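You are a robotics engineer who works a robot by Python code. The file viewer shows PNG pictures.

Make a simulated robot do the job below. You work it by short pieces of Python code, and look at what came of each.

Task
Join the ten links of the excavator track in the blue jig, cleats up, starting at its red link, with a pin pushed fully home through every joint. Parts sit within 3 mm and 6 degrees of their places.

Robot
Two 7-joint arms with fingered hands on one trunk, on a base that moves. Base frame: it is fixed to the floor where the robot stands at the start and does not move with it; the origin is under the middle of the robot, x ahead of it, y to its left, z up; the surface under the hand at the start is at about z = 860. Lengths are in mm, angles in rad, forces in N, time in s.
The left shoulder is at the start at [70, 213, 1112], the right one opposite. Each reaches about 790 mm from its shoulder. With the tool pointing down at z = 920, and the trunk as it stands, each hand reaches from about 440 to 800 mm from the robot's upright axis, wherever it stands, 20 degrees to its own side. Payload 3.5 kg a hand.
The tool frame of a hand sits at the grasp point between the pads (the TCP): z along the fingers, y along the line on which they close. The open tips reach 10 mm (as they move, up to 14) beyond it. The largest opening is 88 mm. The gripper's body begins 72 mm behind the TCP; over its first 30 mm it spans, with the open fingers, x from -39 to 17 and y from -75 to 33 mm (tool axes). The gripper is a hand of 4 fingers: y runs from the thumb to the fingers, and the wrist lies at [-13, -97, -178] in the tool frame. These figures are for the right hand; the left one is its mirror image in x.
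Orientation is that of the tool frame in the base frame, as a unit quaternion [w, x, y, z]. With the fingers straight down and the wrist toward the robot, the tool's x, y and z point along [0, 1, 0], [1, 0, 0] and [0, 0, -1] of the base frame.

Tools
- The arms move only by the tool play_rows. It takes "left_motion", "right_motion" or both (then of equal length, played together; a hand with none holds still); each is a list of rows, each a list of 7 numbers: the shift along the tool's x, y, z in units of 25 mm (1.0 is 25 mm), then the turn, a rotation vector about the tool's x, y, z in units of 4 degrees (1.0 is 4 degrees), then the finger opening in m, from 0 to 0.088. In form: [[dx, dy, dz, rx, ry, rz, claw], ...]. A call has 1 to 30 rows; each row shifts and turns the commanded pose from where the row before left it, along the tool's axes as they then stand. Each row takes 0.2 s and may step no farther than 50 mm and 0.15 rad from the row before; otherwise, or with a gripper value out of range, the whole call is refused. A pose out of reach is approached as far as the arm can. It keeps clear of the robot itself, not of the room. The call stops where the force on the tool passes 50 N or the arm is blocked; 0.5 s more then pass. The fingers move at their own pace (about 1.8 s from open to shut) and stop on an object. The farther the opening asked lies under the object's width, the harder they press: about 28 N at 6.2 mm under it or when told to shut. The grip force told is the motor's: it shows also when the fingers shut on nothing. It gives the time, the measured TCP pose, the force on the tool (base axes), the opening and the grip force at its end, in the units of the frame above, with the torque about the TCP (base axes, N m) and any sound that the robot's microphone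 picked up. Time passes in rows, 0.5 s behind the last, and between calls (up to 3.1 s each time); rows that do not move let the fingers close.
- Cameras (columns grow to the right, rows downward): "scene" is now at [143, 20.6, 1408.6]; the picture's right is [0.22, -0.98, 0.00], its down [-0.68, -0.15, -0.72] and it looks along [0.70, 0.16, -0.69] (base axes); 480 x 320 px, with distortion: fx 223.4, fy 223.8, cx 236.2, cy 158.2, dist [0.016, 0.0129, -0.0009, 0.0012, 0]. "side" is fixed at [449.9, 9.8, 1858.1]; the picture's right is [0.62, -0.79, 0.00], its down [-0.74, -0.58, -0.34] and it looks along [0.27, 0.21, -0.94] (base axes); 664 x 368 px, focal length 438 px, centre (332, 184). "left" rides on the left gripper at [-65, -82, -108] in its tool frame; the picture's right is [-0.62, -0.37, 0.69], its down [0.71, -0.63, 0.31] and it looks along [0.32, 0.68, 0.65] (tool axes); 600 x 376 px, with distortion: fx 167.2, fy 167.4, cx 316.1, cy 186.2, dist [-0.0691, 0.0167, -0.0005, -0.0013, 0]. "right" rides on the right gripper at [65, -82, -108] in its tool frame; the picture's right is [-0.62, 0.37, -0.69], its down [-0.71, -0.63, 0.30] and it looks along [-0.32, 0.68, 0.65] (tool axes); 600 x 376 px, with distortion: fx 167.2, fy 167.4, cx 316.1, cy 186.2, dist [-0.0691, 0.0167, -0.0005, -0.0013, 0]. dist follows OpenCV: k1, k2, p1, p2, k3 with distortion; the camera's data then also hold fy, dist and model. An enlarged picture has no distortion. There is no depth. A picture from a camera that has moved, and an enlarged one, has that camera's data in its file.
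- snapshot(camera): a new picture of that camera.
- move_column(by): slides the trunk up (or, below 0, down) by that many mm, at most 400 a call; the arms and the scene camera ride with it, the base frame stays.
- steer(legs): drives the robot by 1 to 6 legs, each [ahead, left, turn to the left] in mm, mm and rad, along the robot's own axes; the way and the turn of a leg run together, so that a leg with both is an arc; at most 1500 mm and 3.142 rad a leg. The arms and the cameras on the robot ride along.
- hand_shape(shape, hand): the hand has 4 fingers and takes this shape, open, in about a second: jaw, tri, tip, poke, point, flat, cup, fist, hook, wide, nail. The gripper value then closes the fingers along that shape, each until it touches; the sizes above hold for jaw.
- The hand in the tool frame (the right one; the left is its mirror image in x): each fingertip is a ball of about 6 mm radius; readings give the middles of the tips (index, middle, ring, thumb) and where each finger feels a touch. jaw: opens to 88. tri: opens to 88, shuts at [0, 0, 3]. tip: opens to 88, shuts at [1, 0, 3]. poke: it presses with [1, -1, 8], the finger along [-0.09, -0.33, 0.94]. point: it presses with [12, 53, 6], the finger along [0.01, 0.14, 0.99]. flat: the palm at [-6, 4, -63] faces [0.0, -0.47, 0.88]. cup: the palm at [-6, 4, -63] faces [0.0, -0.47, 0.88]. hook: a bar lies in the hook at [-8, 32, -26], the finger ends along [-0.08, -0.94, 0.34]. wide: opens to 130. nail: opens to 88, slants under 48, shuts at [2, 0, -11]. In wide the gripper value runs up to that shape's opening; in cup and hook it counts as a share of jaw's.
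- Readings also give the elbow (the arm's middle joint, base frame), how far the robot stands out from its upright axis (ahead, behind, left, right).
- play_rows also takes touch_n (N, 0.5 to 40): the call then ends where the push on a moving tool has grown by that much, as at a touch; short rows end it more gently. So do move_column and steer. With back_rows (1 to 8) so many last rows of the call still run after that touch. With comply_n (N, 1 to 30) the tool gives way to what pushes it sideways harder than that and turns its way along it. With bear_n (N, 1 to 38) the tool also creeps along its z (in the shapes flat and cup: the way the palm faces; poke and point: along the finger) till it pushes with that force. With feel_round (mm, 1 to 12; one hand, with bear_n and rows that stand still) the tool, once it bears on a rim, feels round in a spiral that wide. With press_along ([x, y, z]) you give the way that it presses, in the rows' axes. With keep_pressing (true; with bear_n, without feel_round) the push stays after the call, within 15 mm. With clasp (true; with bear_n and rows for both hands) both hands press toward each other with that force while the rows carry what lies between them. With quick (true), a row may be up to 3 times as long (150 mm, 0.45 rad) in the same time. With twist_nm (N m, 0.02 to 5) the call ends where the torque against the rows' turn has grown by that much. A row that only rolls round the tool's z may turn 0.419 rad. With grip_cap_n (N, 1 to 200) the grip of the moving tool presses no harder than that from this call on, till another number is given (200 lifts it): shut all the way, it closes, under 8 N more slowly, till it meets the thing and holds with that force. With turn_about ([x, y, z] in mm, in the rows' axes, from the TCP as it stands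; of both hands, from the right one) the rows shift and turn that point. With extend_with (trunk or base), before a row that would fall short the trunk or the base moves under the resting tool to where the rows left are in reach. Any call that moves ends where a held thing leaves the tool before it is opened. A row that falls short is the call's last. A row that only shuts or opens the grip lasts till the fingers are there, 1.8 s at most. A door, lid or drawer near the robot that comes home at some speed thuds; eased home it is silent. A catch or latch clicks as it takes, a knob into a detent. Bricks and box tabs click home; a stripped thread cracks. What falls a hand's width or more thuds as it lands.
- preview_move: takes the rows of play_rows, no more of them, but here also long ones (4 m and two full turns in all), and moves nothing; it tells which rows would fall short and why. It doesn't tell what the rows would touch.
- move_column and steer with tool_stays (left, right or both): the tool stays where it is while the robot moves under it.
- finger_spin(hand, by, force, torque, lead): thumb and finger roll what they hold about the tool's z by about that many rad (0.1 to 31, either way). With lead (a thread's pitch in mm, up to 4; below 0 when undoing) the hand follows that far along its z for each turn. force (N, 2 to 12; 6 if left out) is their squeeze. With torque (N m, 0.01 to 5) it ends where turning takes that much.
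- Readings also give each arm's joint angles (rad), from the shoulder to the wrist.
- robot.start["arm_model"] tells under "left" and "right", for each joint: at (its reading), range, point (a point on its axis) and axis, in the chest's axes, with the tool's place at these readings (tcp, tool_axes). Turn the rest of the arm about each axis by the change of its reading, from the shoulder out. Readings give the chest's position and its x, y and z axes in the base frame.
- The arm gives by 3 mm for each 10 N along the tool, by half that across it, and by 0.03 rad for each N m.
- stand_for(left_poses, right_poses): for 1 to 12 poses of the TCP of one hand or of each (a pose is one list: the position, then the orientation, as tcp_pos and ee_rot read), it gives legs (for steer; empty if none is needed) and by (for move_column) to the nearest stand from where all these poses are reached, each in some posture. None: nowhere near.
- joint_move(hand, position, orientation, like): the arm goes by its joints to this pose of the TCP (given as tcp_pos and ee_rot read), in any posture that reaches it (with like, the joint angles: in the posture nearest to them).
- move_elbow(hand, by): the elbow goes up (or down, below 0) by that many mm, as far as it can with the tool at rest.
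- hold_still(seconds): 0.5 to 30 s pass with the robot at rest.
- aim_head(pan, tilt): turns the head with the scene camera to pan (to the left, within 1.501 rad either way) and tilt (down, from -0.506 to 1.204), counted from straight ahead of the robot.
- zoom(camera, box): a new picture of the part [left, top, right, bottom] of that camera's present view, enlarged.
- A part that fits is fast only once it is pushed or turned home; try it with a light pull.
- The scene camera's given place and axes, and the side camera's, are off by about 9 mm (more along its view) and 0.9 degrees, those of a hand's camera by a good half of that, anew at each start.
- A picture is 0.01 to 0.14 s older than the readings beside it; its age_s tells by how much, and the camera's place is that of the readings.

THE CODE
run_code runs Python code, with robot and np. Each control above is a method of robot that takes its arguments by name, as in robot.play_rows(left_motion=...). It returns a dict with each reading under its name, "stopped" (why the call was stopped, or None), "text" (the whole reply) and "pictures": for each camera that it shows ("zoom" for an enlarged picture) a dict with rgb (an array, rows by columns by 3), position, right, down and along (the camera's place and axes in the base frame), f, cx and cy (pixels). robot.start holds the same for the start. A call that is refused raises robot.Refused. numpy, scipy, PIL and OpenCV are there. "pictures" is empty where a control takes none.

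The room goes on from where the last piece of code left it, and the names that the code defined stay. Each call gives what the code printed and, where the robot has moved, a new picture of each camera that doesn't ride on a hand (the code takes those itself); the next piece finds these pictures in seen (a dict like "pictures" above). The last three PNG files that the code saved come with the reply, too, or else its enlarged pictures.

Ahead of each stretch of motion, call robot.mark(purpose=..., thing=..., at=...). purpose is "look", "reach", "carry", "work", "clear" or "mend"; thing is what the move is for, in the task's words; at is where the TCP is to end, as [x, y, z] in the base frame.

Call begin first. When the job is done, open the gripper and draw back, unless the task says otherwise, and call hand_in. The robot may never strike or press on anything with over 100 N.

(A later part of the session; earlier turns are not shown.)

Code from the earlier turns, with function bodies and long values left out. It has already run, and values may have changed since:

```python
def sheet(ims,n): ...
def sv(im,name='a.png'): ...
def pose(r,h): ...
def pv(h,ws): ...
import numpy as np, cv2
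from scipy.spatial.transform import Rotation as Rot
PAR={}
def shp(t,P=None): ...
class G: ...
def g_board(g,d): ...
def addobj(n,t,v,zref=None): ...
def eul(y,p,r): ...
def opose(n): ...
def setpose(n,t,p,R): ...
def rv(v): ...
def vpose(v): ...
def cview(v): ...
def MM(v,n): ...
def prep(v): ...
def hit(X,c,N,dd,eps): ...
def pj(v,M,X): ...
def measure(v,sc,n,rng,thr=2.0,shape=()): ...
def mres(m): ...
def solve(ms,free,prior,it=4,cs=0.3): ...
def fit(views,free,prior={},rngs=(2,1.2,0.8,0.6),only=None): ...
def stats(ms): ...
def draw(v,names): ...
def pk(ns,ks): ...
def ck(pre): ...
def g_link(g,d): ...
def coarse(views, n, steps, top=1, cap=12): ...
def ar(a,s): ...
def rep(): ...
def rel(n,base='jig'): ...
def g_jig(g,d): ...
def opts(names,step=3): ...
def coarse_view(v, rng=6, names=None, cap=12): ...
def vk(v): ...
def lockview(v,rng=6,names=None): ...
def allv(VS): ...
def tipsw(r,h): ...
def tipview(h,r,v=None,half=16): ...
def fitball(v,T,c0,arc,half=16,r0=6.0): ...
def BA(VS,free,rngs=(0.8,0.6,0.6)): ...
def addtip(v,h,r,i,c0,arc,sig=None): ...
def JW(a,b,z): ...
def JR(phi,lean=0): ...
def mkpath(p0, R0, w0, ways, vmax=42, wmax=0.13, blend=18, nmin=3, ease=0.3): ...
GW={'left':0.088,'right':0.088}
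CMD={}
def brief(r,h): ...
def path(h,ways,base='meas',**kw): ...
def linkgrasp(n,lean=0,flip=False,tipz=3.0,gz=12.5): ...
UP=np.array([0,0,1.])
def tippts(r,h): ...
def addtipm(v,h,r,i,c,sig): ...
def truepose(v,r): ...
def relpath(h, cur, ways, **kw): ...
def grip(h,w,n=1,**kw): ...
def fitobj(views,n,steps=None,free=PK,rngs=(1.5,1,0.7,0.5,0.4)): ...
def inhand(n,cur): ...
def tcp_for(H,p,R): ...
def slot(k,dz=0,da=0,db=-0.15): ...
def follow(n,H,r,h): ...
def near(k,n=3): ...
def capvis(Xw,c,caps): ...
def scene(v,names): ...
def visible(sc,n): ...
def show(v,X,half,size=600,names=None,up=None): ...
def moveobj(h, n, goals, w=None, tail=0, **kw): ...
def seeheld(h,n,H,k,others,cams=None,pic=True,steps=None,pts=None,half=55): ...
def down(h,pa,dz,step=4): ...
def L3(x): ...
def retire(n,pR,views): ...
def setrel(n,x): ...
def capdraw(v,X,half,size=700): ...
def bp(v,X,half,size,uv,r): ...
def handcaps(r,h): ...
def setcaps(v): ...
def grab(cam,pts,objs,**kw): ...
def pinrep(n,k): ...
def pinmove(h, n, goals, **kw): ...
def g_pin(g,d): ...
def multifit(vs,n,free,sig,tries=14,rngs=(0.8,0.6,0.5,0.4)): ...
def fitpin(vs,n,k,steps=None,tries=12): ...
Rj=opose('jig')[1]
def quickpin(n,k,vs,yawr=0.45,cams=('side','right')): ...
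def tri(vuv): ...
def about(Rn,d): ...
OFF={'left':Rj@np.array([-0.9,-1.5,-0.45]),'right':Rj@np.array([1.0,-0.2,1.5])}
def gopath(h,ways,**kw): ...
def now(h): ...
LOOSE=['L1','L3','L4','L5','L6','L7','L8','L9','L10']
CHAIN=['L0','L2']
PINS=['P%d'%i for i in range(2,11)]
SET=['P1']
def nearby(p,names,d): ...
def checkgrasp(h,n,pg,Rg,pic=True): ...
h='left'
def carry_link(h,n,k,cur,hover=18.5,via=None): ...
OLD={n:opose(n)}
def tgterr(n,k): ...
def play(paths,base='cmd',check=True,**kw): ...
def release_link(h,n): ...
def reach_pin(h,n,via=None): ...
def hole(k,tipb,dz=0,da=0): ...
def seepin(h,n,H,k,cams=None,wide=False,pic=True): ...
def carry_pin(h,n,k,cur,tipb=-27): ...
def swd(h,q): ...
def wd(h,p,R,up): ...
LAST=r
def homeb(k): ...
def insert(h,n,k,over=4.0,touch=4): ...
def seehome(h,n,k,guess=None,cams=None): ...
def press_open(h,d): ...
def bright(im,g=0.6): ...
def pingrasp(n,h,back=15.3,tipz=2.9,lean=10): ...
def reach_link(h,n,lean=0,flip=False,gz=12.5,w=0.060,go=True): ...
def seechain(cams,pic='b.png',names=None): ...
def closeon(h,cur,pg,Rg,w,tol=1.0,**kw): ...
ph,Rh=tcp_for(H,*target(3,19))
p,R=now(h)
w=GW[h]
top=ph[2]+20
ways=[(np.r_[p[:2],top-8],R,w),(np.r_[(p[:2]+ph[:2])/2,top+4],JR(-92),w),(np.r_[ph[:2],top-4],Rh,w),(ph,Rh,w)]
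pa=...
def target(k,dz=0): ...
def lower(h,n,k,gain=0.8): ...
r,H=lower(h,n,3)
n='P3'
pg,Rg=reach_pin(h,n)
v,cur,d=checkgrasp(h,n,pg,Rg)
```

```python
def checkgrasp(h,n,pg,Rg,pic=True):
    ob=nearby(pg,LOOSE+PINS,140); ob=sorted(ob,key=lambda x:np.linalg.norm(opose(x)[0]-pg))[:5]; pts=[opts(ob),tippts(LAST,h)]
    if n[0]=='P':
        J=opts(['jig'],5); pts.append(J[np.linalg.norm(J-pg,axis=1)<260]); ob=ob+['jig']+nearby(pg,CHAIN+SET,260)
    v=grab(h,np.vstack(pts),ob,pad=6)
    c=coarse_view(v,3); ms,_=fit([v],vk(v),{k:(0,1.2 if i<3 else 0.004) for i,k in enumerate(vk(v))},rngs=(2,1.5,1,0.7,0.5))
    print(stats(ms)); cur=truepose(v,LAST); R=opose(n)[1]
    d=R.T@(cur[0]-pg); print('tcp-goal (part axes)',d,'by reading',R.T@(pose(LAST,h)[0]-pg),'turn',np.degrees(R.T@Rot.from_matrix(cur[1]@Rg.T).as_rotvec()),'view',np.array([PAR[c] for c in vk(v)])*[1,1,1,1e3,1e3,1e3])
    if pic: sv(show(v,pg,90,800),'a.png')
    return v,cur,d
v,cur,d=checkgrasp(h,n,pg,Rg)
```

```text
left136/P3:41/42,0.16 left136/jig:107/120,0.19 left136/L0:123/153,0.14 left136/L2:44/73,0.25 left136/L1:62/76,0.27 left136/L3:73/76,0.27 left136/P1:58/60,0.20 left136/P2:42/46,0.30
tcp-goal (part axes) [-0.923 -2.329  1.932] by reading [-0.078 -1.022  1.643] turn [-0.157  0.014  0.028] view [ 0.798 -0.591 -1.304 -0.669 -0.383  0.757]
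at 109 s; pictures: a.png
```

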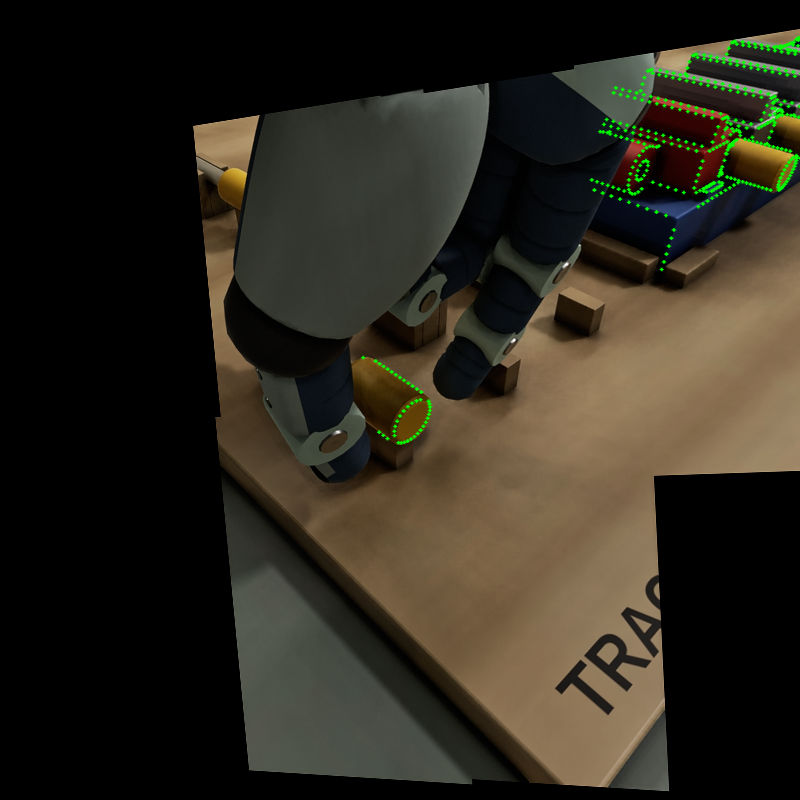

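```python
def hole(k,tipb,dz=0,da=0):
    x=rel(CHAIN[k-1]); x2=rel(CHAIN[k])
    return JW(0.7*(x[0]+18)+0.3*(x2[0]-18)+da,tipb-42.6,8.2+dz),opose('jig')[1]
def take_pin(h,n,k,cur,pg,Rg):
    r,cur=closeon(h,cur,pg,Rg,0.003,tol=0.8,grip_cap_n=5)
    assert r[h+'_finger_force']>2.5
    OLD[n]=opose(n); PINS.remove(n)
    pa,HP=carry_pin(h,n,k,cur)
    r=play({h:pa})
    return seepin(h,n,HP,k,cams=[h,'side','right' if h=='left' else 'left'])
vs=take_pin(h,n,3,cur,pg,Rg)
```

```text
left t=110.4 stop=None tcp(jig)=[-147.4  -29.8   -2.2] F(jig)=[-0.   0.3  1. ] T=[-0.02 -0.01 -0.01] w=8.8 grip=5.3 tips=[[-0.3, 10.8, 2.5], [-0.4, -11.3, 2.0]] err=[-1.2 -1.   0.7] [-0.21 -0.01  0.02]
   >> ['left_touch: [[-1.2, 6.3, 2.8], -, -, [-0.5, -6.0, 2.6]]', "left joints allow a turn about the tool's z of: [1.571, -1.745]"]
14 tip path: [-150   29   -2] [-149   29   11] [-147   17   22] [-140  -12   25] [-125  -34   28] [-91 -34  28] [-58 -34  28] [-25 -34  28] [  9 -34  28] [ 42 -34  28] [ 72 -34  28] [ 87 -33  21] [ 90 -30  11] [ 90 -27   8]
left t=114.4 stop=None tcp(jig)=[ 92.3 -84.8  10.3] F(jig)=[-0.1 -0.5 -0.1] T=[-0.01 -0.01  0.  ] w=8.3 grip=5.2 tips=[[-0.3, 10.8, 2.5], [0.7, -10.7, 3.8]] err=[-0.9 -0.  -0.2] [-0.27  0.15  0.06]
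   >> ['left_touch: [[-1.7, 6.6, 2.9], -, -, [0.6, -5.9, 3.2]]', "left joints allow a turn about the tool's z of: [1.745, -0.349]"]
[np.float64(97.7), np.float64(71.6), np.float64(97.8)] left137/P3:33/36,0.21 side138/P3:37/40,0.18 right139/P3:84/91,0.18
P3 tip da=-0.19 b=-28.40 z=6.01 | rear da=1.16 b=-91.45 z=8.02 | face b=-70.97 yaw=1.2 up=-1.8
hole da [-0.121  0.     8.2  ]
at 114 s; pictures: scene, side, a.png
```

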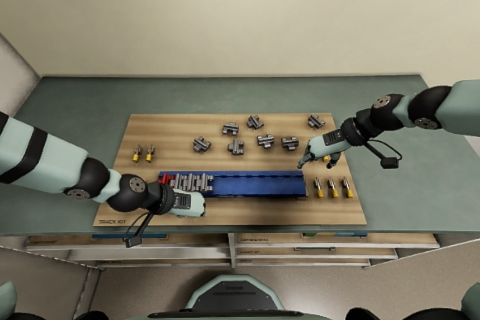

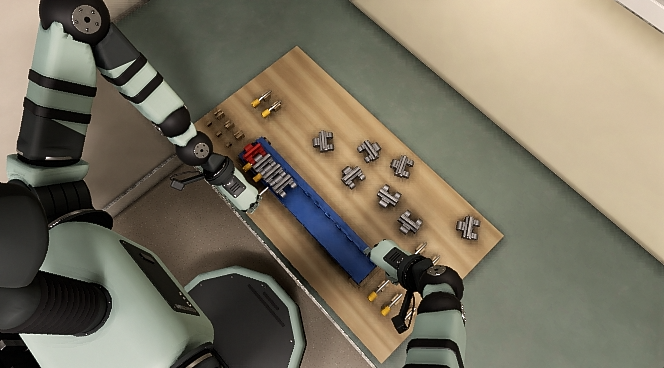

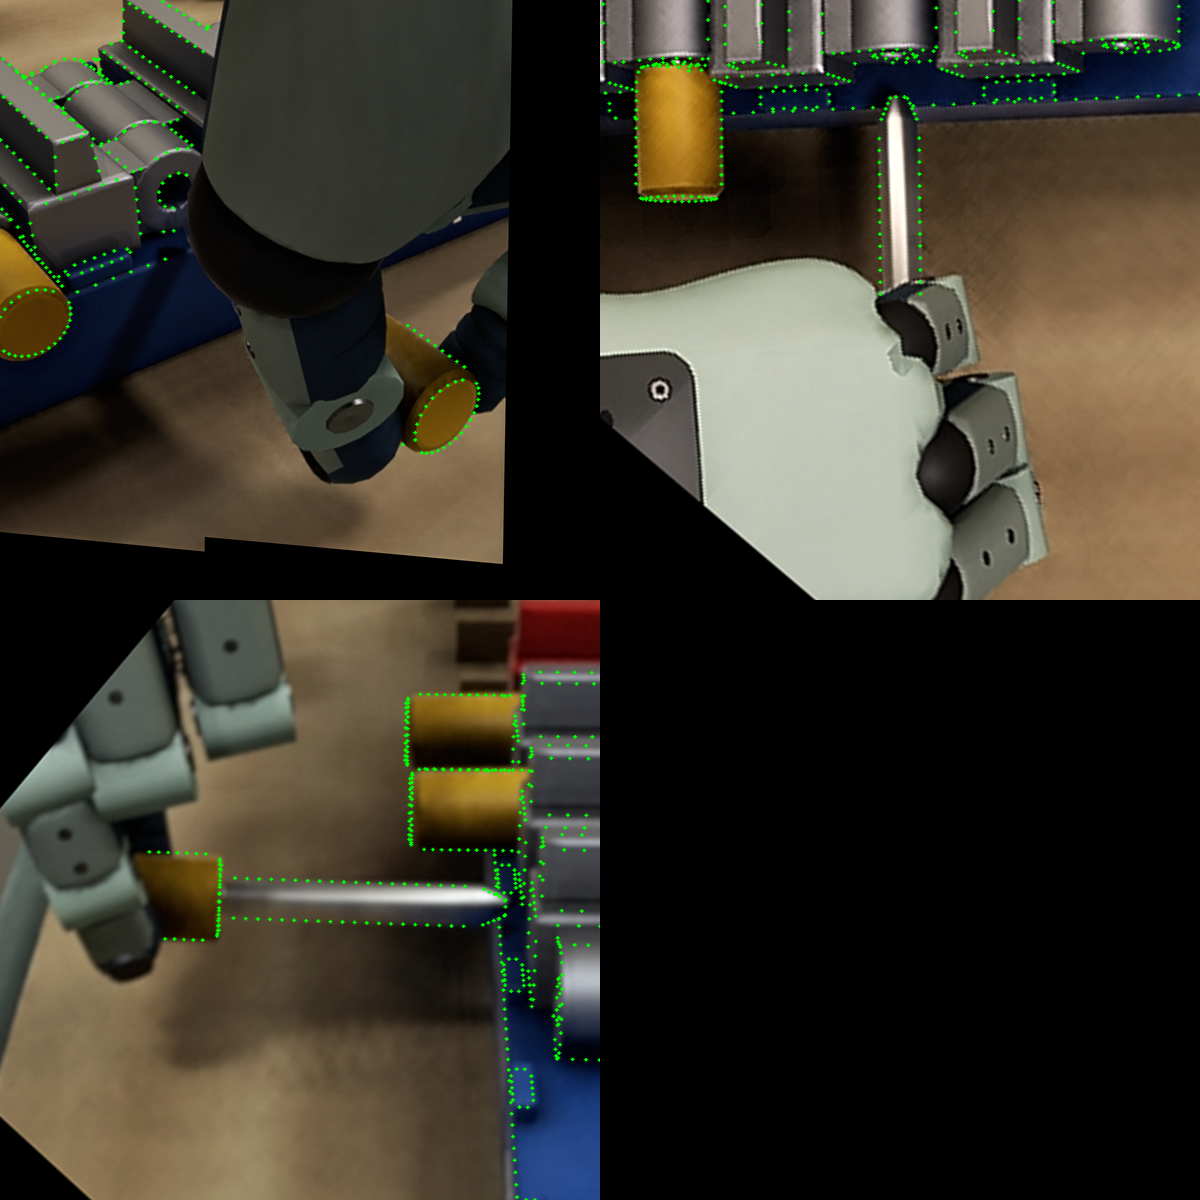

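```python
def insert(h,n,k,touch=4):
    p,R=opose(n); tb=(Rj.T@(p+42.6*R[:,1]-opose('jig')[0]))[1]; t1=min(tb+1.5,-25.5)
    pa,HP=pinmove(h,n,[hole(k,t1)],vmax=50,wmax=1,nmin=1,ease=0); pc,Rc,w=pa[-1]; D=homeb(k)+42.6-t1
    ds=[2.0]+list(np.linspace(2,D-2.0,10)[1:])
    pa+=[(pc+d*Rj[:,1],Rc,w) for d in ds]
    robot.mark(purpose='work',thing='pin',at=L3(pc+OFF[h]+D*Rj[:,1]))
    p0=pose(LAST,h)[0]; r=play({h:pa},touch_n=touch); print('travel %.1f of %.1f'%((pose(r,h)[0]-p0)@Rj[:,1],D+t1-tb-2)); return r
r=insert(h,n,3)
vs=seehome(h,n,3,guess=homeb(3)-2)
```

```text
left t=116.4 stop=stopped in row 8 (left hand): the held thing left the tool; the commanded pose is now the measured one tcp(jig)=[ 90.6 -59.   11. ] F(jig)=[ 0.9 -0.5 -0.4] T=[ 0.04 -0.02  0.  ] w=5.2 grip=5.1 tips=[[-0.9, 4.7, 1.7], [-0.2, -5.3, 1.6]] err=[ -1.5 -21.    0.1] [-0.11  0.07  0.1 ]
   >> ["left joints allow a turn about the tool's z of: [1.745, -0.524]", 'stopped in row 8 (left hand): the held thing left the tool; the commanded pose is now the measured one']
travel 25.8 of 46.9
side141/P3:19/25,0.29 right142/P3:45/57,0.30
P3 face [ -0.041 -29.093   8.807] home -22.14
at 116 s; pictures: scene, side, a.png
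```

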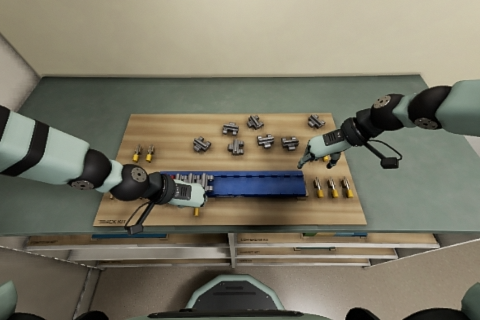

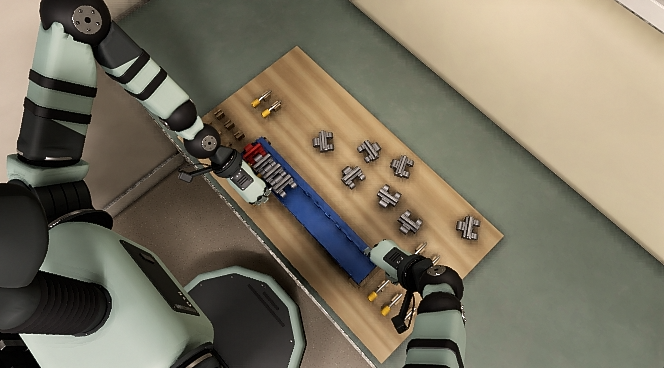

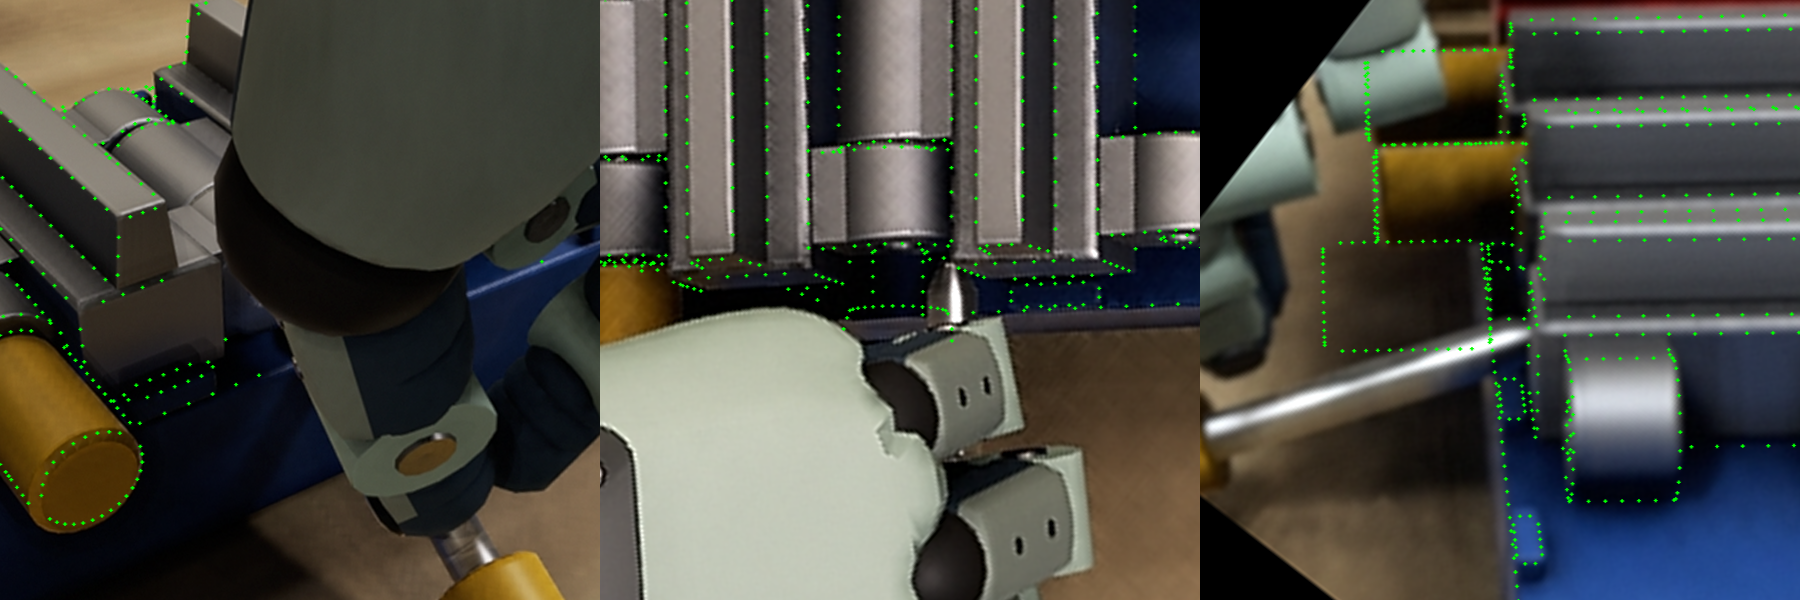

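```python
print(LAST['text'])
CMD[h]=pose(LAST,h); OFF[h]=np.zeros(3)
setpose(n,'pin',JW(96,-66,-9),Rj@rv([0.3,0,0]))
ob=[n,'jig']+CHAIN+SET
vs=[grab(c,np.vstack([opts([n]+CHAIN[-2:]),near(3,3),opts([n])-15*Rj[:,1]]),ob,pad=8) for c in (h,'side','scene','right')]
for v in vs: lockview(v,3,names=['jig']+CHAIN)
sv(sheet([show(v,JW(96,-60,-5),55,650) for v in vs],2),'a.png')
```

```text
time_s: 116.4
left_tcp_pos: [599.9, 350.0, 900.9]
left_ee_rot: [0.009, 0.99, -0.09, 0.109]
left_ft_force: [-0.6, -0.8, -0.4]
left_wrist_torque: [-0.03, -0.04, 0.0]
left_gripper_width: 5.2
left_finger_force: 5.1
left_shape: tip
left_fingertips: [[-0.9, 4.7, 1.7], [6.8, -3.0, -42.7], [20.8, -6.1, -47.5], [-0.2, -5.3, 1.6]]
left_joint angles: [2.267, 0.449, 0.244, 2.351, -0.202, 0.119, -1.888]
left_elbow: [575.4, 596.3, 1333.8]
right_tcp_pos: [627.3, 32.4, 960.1]
right_ee_rot: [-0.001, 0.08, 0.997, 0.002]
right_ft_force: [0.4, 0.0, -0.2]
right_wrist_torque: [0.02, 0.02, -0.01]
right_gripper_width: 63.1
right_finger_force: 0.1
right_shape: tip
right_fingertips: [[0.4, 37.8, 3.8], [-7.9, -2.7, -38.7], [-21.3, -5.6, -46.3], [-0.2, -38.1, 2.3]]
right_joint angles: [2.416, 0.731, 0.246, 1.899, 0.101, -0.682, -1.887]
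right_elbow: [403.0, -122.3, 1333.2]
left joints allow a turn about the tool's z of: [1.745, -0.524]
trunk travel left (down, up): [-746.0, 94.0]
robot x, y, heading: [233.6, 317.0, -0.165]
stands out: [495.0, 265.0, 401.0, 481.0]
chest position: [236.9, 313.7, 1182.2]
chest axes: [[0.9872, -0.1597, -0.0028], [0.1597, 0.9872, 0.0004], [0.0027, -0.0008, 1.0]]
head pan, tilt: [0.0, 1.0]
stopped in row 8 (left hand): the held thing left the tool; the commanded pose is now the measured one
at 116 s; pictures: a.png
```

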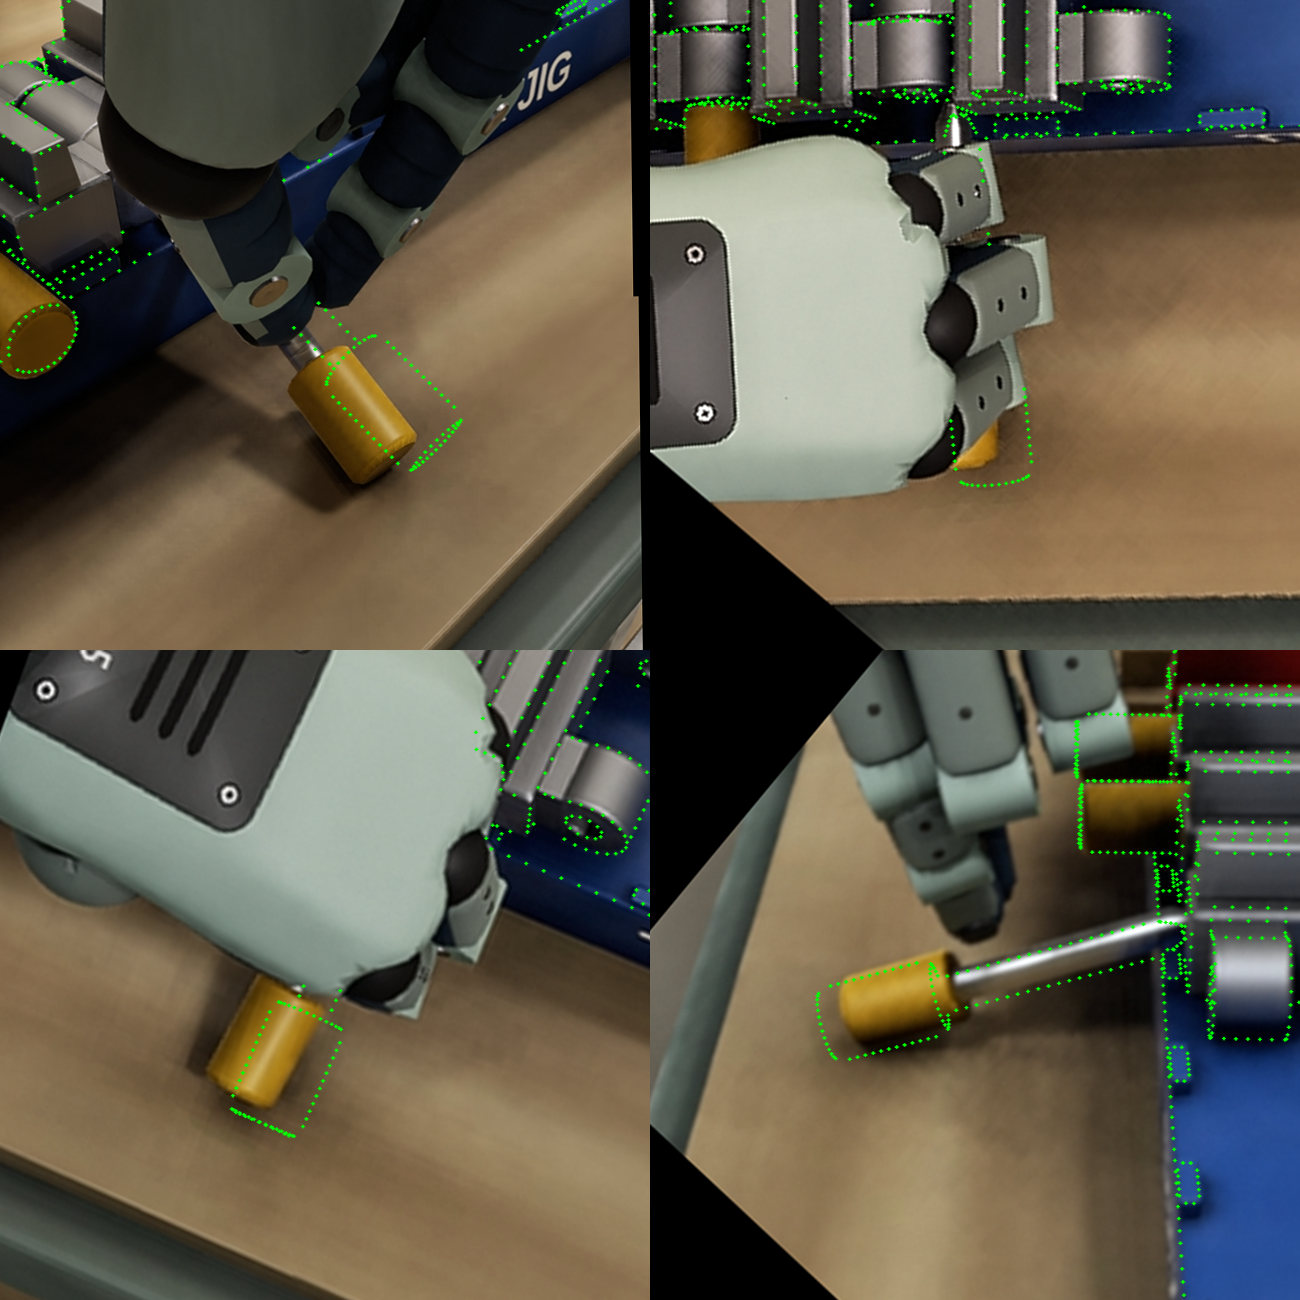

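```python
coarse(vs,n,[ar(8,1),ar(6,1),ar(4,1),ar(0.08,0.04),[0],ar(0.12,0.04)],cap=4)
fitpin(vs,n,3)
sv(sheet([show(v,JW(96,-60,-5),55,650) for v in vs],2),'a.png')
p,R=opose(n); print(rel(n), 'grip point over board',(p-13*R[:,1])[2]-PAR['bz'])
```

```text
left143/P3:71/72,0.08 side144/P3:33/37,0.21 scene145/P3:58/65,0.42 right146/P3:101/103,0.21 [np.float64(158.7), np.float64(156.1), np.float64(159.0), np.float64(133.3), np.float64(158.0), np.float64(159.2), np.float64(115.5), np.float64(158.9), np.float64(159.5), np.float64(158.5), np.float64(157.8), np.float64(159.9)]
P3 tip da=5.73 b=-23.33 z=5.88 | rear da=-1.45 b=-81.93 z=-16.39 | face b=-62.89 yaw=-6.5 up=20.7
[ 90.882 -62.893  -9.153  -6.278   1.875  20.682] grip point over board 7.788663203634201
at 116 s; pictures: a.png
```

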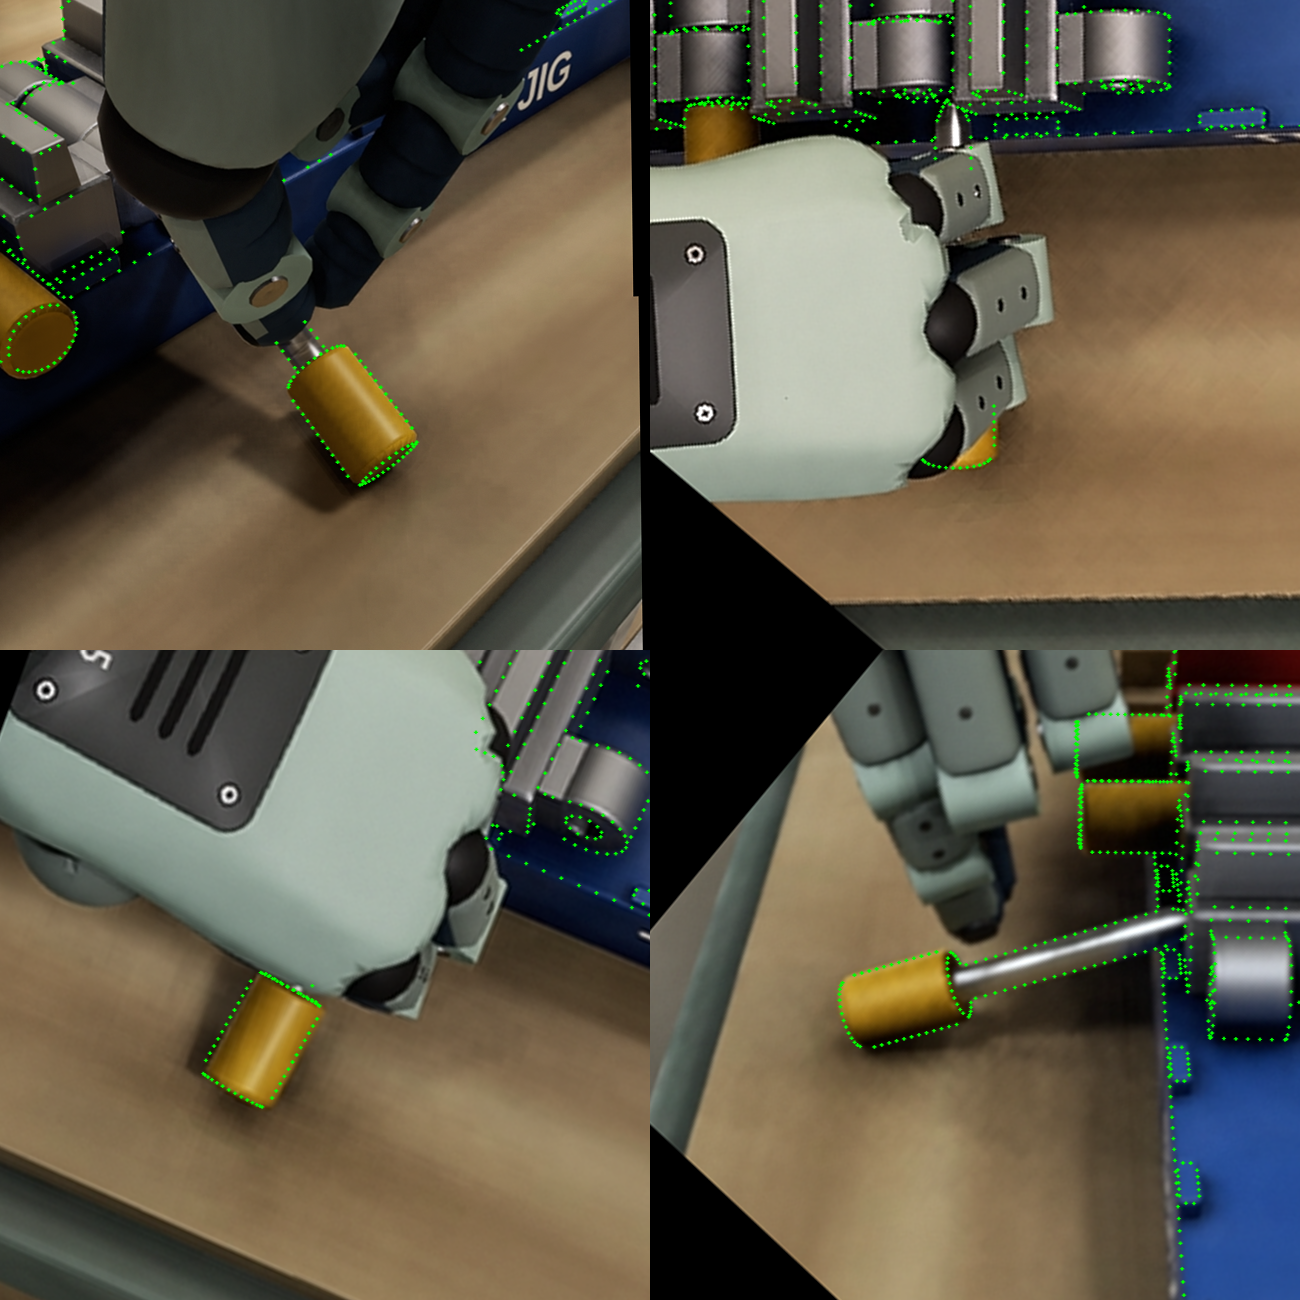

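```python
p,R=opose(n); yaw=np.degrees(-np.arcsin((Rj.T@R[:,1])[0]/np.cos(np.radians(20.7))))
Rg=JR(-90+yaw,17); pg=p-13*R[:,1]+1.0*UP-Rg@[0,-0.6,2.9]; GW[h]=0.003
OFF[h]=Rj@np.array([-0.5,0,0])
robot.mark(purpose='mend',thing='pin',at=L3(pg))
pa=gopath(h,[(np.r_[pg[:2],now(h)[0][2]],Rg,0.024),(pg+1.0*UP,Rg,0.024)],vmax=10,wmax=0.06,blend=5); print(len(pa))
r=play({h:pa})
PINS.append(n)
v,cur,d=checkgrasp(h,n,pg,Rg); PINS.remove(n)
print(Rj.T@(cur[0]-pg))
```

```text
6
left t=118.0 stop=None tcp(jig)=[ 90.6 -75.7  -8.8] F(jig)=[-0.7  0.1 -0.2] T=[-0.   -0.04  0.  ] w=23.3 grip=0.1 tips=[[-0.5, 17.7, 2.9], [-0.3, -18.5, 3.4]] err=[0.2 0.2 0.2] [-0.04  0.12 -0.04]
   >> ["left joints allow a turn about the tool's z of: [1.571, -0.524]"]
left147/P3:47/48,0.09 left147/jig:42/100,0.22 left147/L0:19/24,0.23 left147/L2:163/170,0.15 left147/L1:135/143,0.12 left147/L3:63/70,0.24 left147/P1:47/50,0.25 left147/P2:46/55,0.22
tcp-goal (part axes) [-0.606  1.091  0.35 ] by reading [0.65  0.669 1.072] turn [-0.316  0.268 -0.094] view [-0.142  1.322 -0.242 -0.299  5.077 -2.257]
[-0.481  0.955  0.733]
at 118 s; pictures: scene, side, a.png
```

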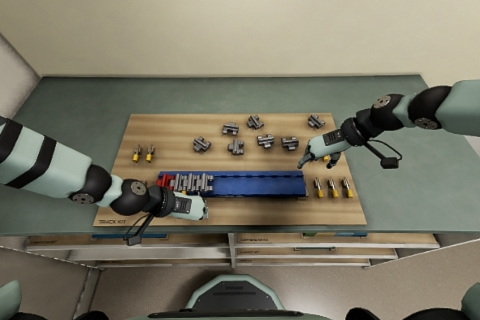

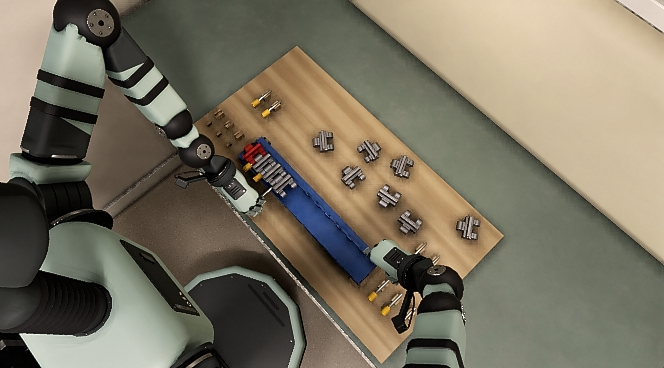

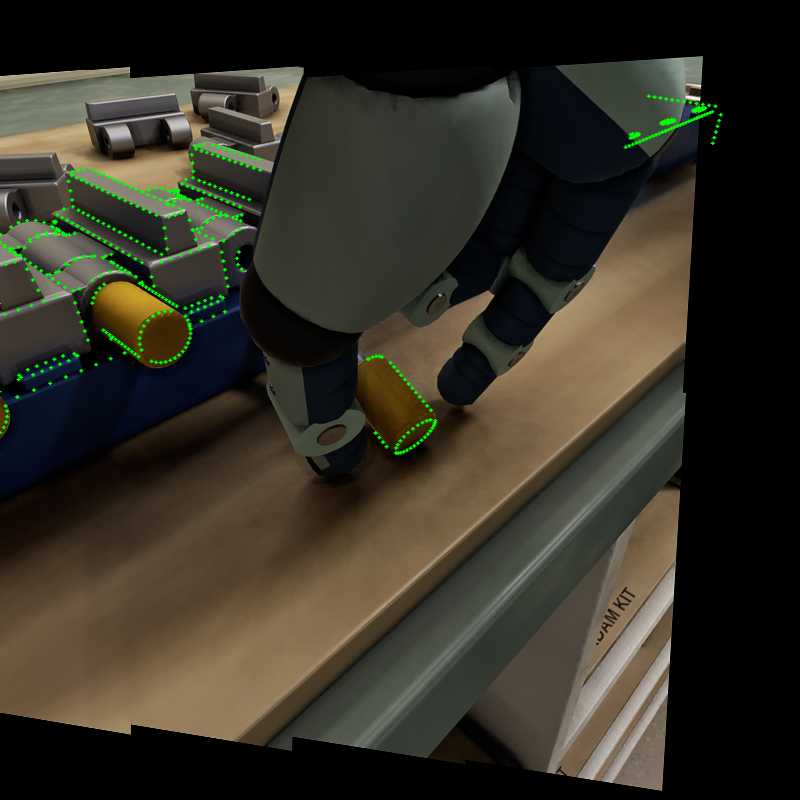

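```python
r,cur=closeon(h,cur,pg,Rg,0.003,tol=0.8,grip_cap_n=5)
assert r[h+'_finger_force']>2.5
p,R=opose(n); HP=inhand(n,cur); ax=np.cross(R[:,1],Rj[:,1]); Rl=rv(ax/np.linalg.norm(ax)*np.arcsin(np.linalg.norm(ax)))@R
g0=tcp_for(HP,hole(3,-27)[0],Rl); p0,R0=now(h)
pa=gopath(h,[(p0+Rj@[-1,-4,4],R0,0.003),(g0[0],g0[1],0.003)],vmax=10,wmax=0.1,blend=4); print(len(pa))
r=play({h:pa})
vs=seepin(h,n,HP,3,cams=[h,'side','right'],wide=True)
```

```text
left t=119.4 stop=None tcp(jig)=[ 90.5 -77.3  -8.9] F(jig)=[0.  0.4 0.4] T=[0.   0.03 0.01] w=9.7 grip=5.0 tips=[[-1.1, 11.1, 3.5], [-1.5, -9.8, 2.0]] err=[-0.4 -0.4  0.8] [-0.04  0.12 -0.04]
   >> ['left_touch: [[-0.9, 7.7, 4.4], -, -, [-0.3, -4.3, 3.4]]', "left joints allow a turn about the tool's z of: [1.571, -0.524]"]
7
left t=121.1 stop=None tcp(jig)=[ 92.3 -84.3  12. ] F(jig)=[ 0.2  0.4 -0.1] T=[ 0.   -0.01  0.01] w=9.4 grip=5.0 tips=[[-1.1, 11.1, 3.5], [-0.2, -10.1, 1.8]] err=[ 1.2 -1.8 -0.1] [ 0.38  0.12 -0.29]
   >> ['left_touch: [[-1.4, 7.6, 3.6], -, -, [-0.2, -5.0, 3.1]]', "left joints allow a turn about the tool's z of: [1.745, -0.698]"]
[np.float64(102.5), np.float64(102.5), np.float64(76.9), np.float64(65.4), np.float64(70.3)] left148/P3:36/37,0.07 side149/P3:27/30,0.16 right150/P3:82/85,0.14
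P3 tip da=3.69 b=-27.17 z=6.15 | rear da=2.24 b=-90.24 z=7.18 | face b=-69.75 yaw=-1.3 up=-0.9
hole da [-0.121  0.     8.2  ]
at 121 s; pictures: scene, side, a.png
```

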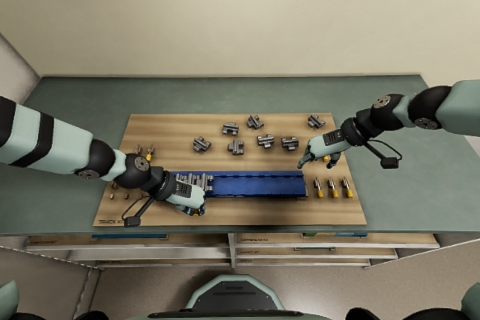

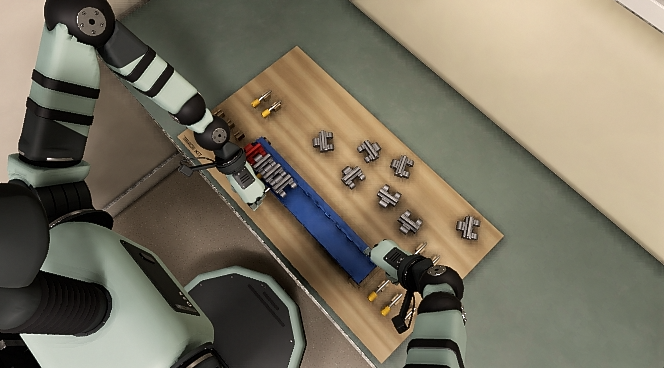

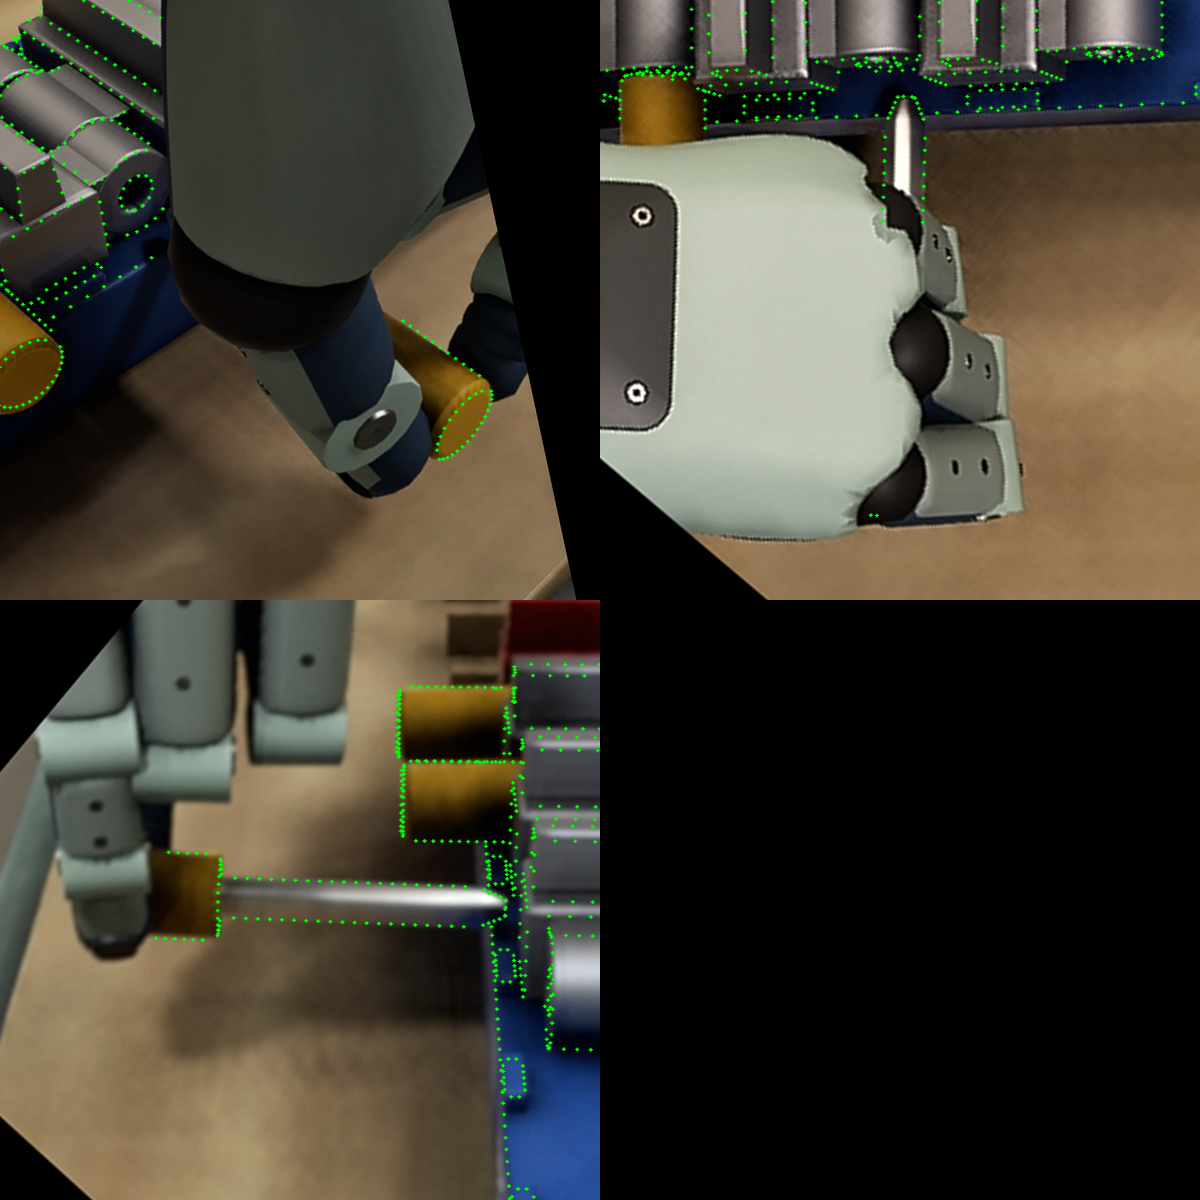

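```python
def tiperr(n,k):
    p,R=opose(n); e=Rj.T@(p+42.6*R[:,1]-hole(k,0)[0]-42.6*Rj[:,1]); return e
def align(h,n,k,tipb=-24.2):
    pa,HP=pinmove(h,n,[hole(k,tipb)],vmax=4,wmax=0.06,nmin=2,ease=0)
    r=play({h:pa},check=False)
    vs=seepin(h,n,HP,k,cams=[h,'side','right' if h=='left' else 'left']); print('tip off hole',tiperr(n,k)); return vs
vs=align(h,n,3)
```

```text
left t=121.9 stop=None tcp(jig)=[ 90.6 -79.7  13.6] F(jig)=[ 0.1 -0.2 -0.1] T=[ 0.   -0.01  0.01] w=9.4 grip=4.8 tips=[[-1.1, 11.1, 3.5], [-0.2, -10.1, 1.8]] err=[2.  0.  0.4] [ 0.13  0.11 -0.11]
   >> ['left_touch: [[-0.7, 7.4, 4.2], -, -, [0.7, -5.1, 3.4]]', "left joints allow a turn about the tool's z of: [1.745, -0.698]"]
[np.float64(108.1), np.float64(107.2), np.float64(99.3)] left151/P3:37/39,0.08 side152/P3:40/48,0.17 right153/P3:81/83,0.11
P3 tip da=-0.74 b=-23.70 z=8.01 | rear da=-0.50 b=-86.80 z=8.40 | face b=-66.30 yaw=0.2 up=-0.4
hole da [-0.121  0.     8.2  ]
tip off hole [ -0.62  -23.699  -0.187]
at 122 s; pictures: scene, side, a.png
```

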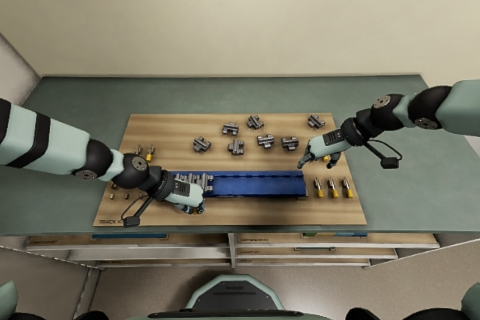

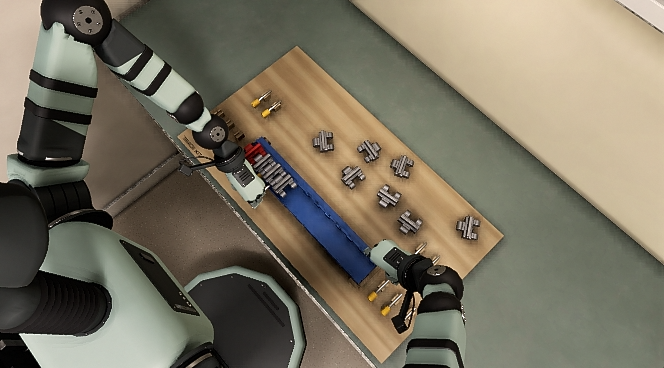

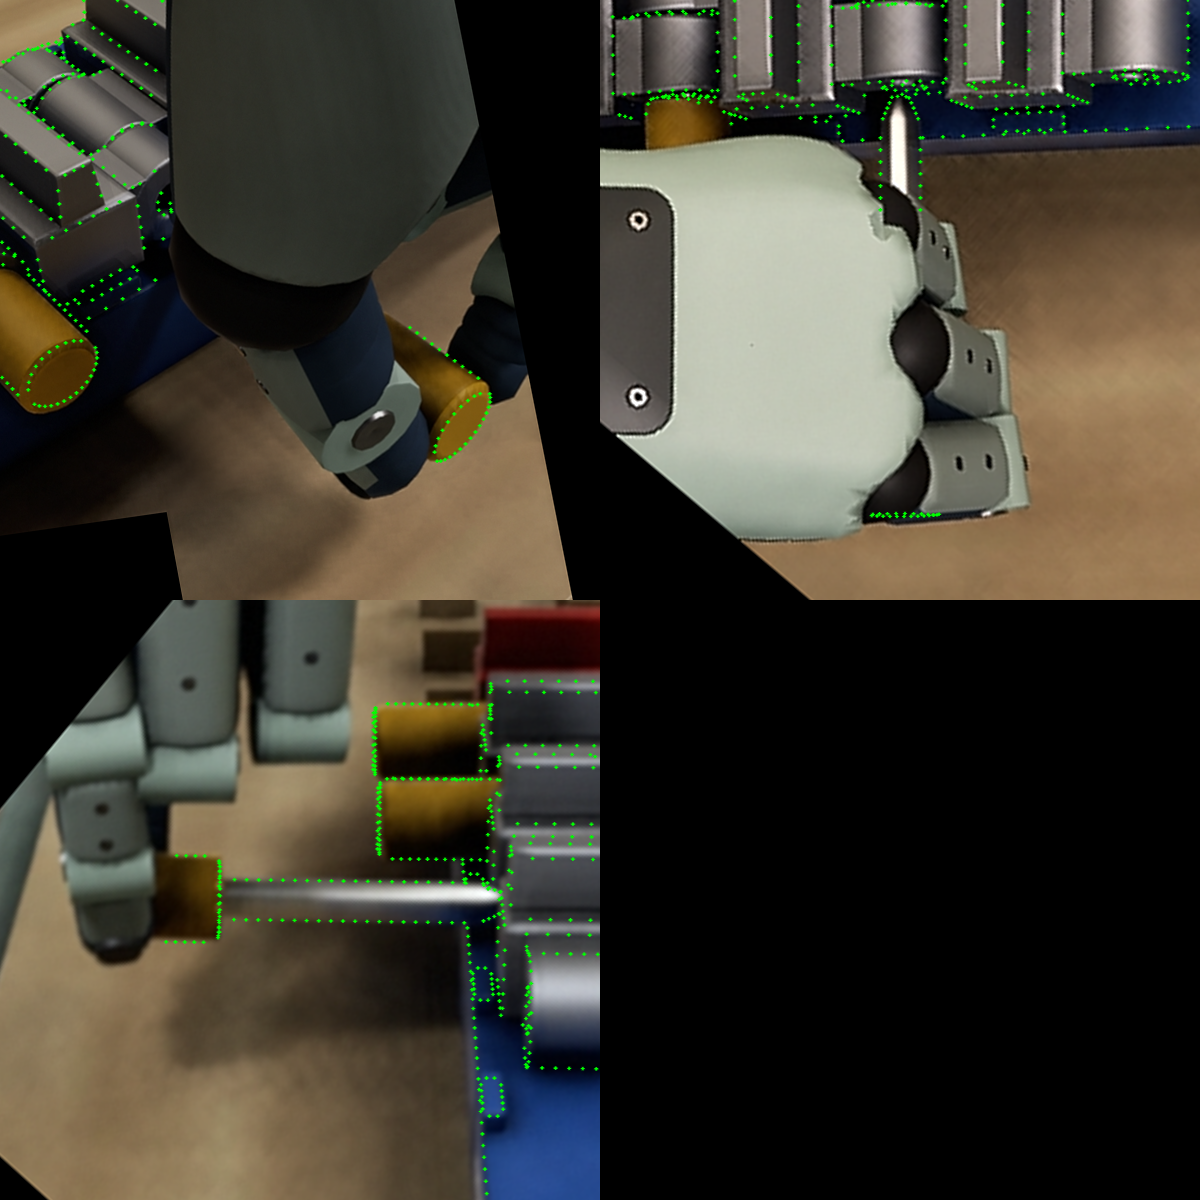

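```python
def enter(h,n,k,to=-15.5):
    e=tiperr(n,k); pc,Rc=CMD[h]; w=GW[h]; D=to-e[1]; HP=inhand(n,pose(LAST,h)); c=Rj@np.array([-e[0],0,-e[2]])*0.8
    robot.mark(purpose='work',thing='pin',at=L3(now(h)[0]+(homeb(k)+42.6-e[1])*Rj[:,1]))
    r=play({h:[(pc+c+Rj[:,1]*D*0.35,Rc,w),(pc+c+Rj[:,1]*D,Rc,w)]},check=False)
    follow(n,HP,r,h); o='right' if h=='left' else 'left'; ob=[n,'jig']+CHAIN[-3:]+SET[-2:]
    vs=[grab(c_,np.vstack([opts([n]+CHAIN[-2:]),near(k,1)]),ob,pad=7) for c_ in (h,'side',o)]
    for v in vs: lockview(v,3,names=['jig']+CHAIN[-3:])
    coarse(vs,n,[ar(2.25,0.75),np.arange(-8,3,1.),ar(2.25,0.75),ar(0.05,0.025),[0],ar(0.075,0.025)],cap=4)
    ms,out=multifit(vs,n,('x','y','z','yaw','roll'),(0.5,0.5,0.5,0.012,0.012),5); print(stats(ms)); pinrep(n,k)
    sv(sheet([show(v,opose(n)[0]+18*opose(n)[1][:,1],45,600) for v in vs],3),'a.png')
    return tiperr(n,k)
e=enter(h,n,3); print(e)
```

```text
left t=122.8 stop=None tcp(jig)=[ 90.7 -73.1  13.4] F(jig)=[-0.7 -2.7  0. ] T=[ 0.02 -0.04  0.03] w=9.1 grip=5.5 tips=[[-1.1, 11.1, 3.5], [-2.2, -10.2, 2.1]] err=[ 1.5 -1.6  0. ] [ 0.01  0.21 -0.23]
   >> ['left_touch: [[-1.2, 7.7, 3.4], -, -, [-2.0, -4.8, 4.4]]', "left joints allow a turn about the tool's z of: [1.745, -0.873]"]
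left154/P3:39/42,0.16 side155/P3:35/43,0.25 right156/P3:72/79,0.12
P3 tip da=-4.03 b=-21.75 z=7.54 | rear da=1.54 b=-84.60 z=6.67 | face b=-64.18 yaw=5.1 up=0.8
[ -3.91  -21.75   -0.655]
at 123 s; pictures: scene, side, a.png
```

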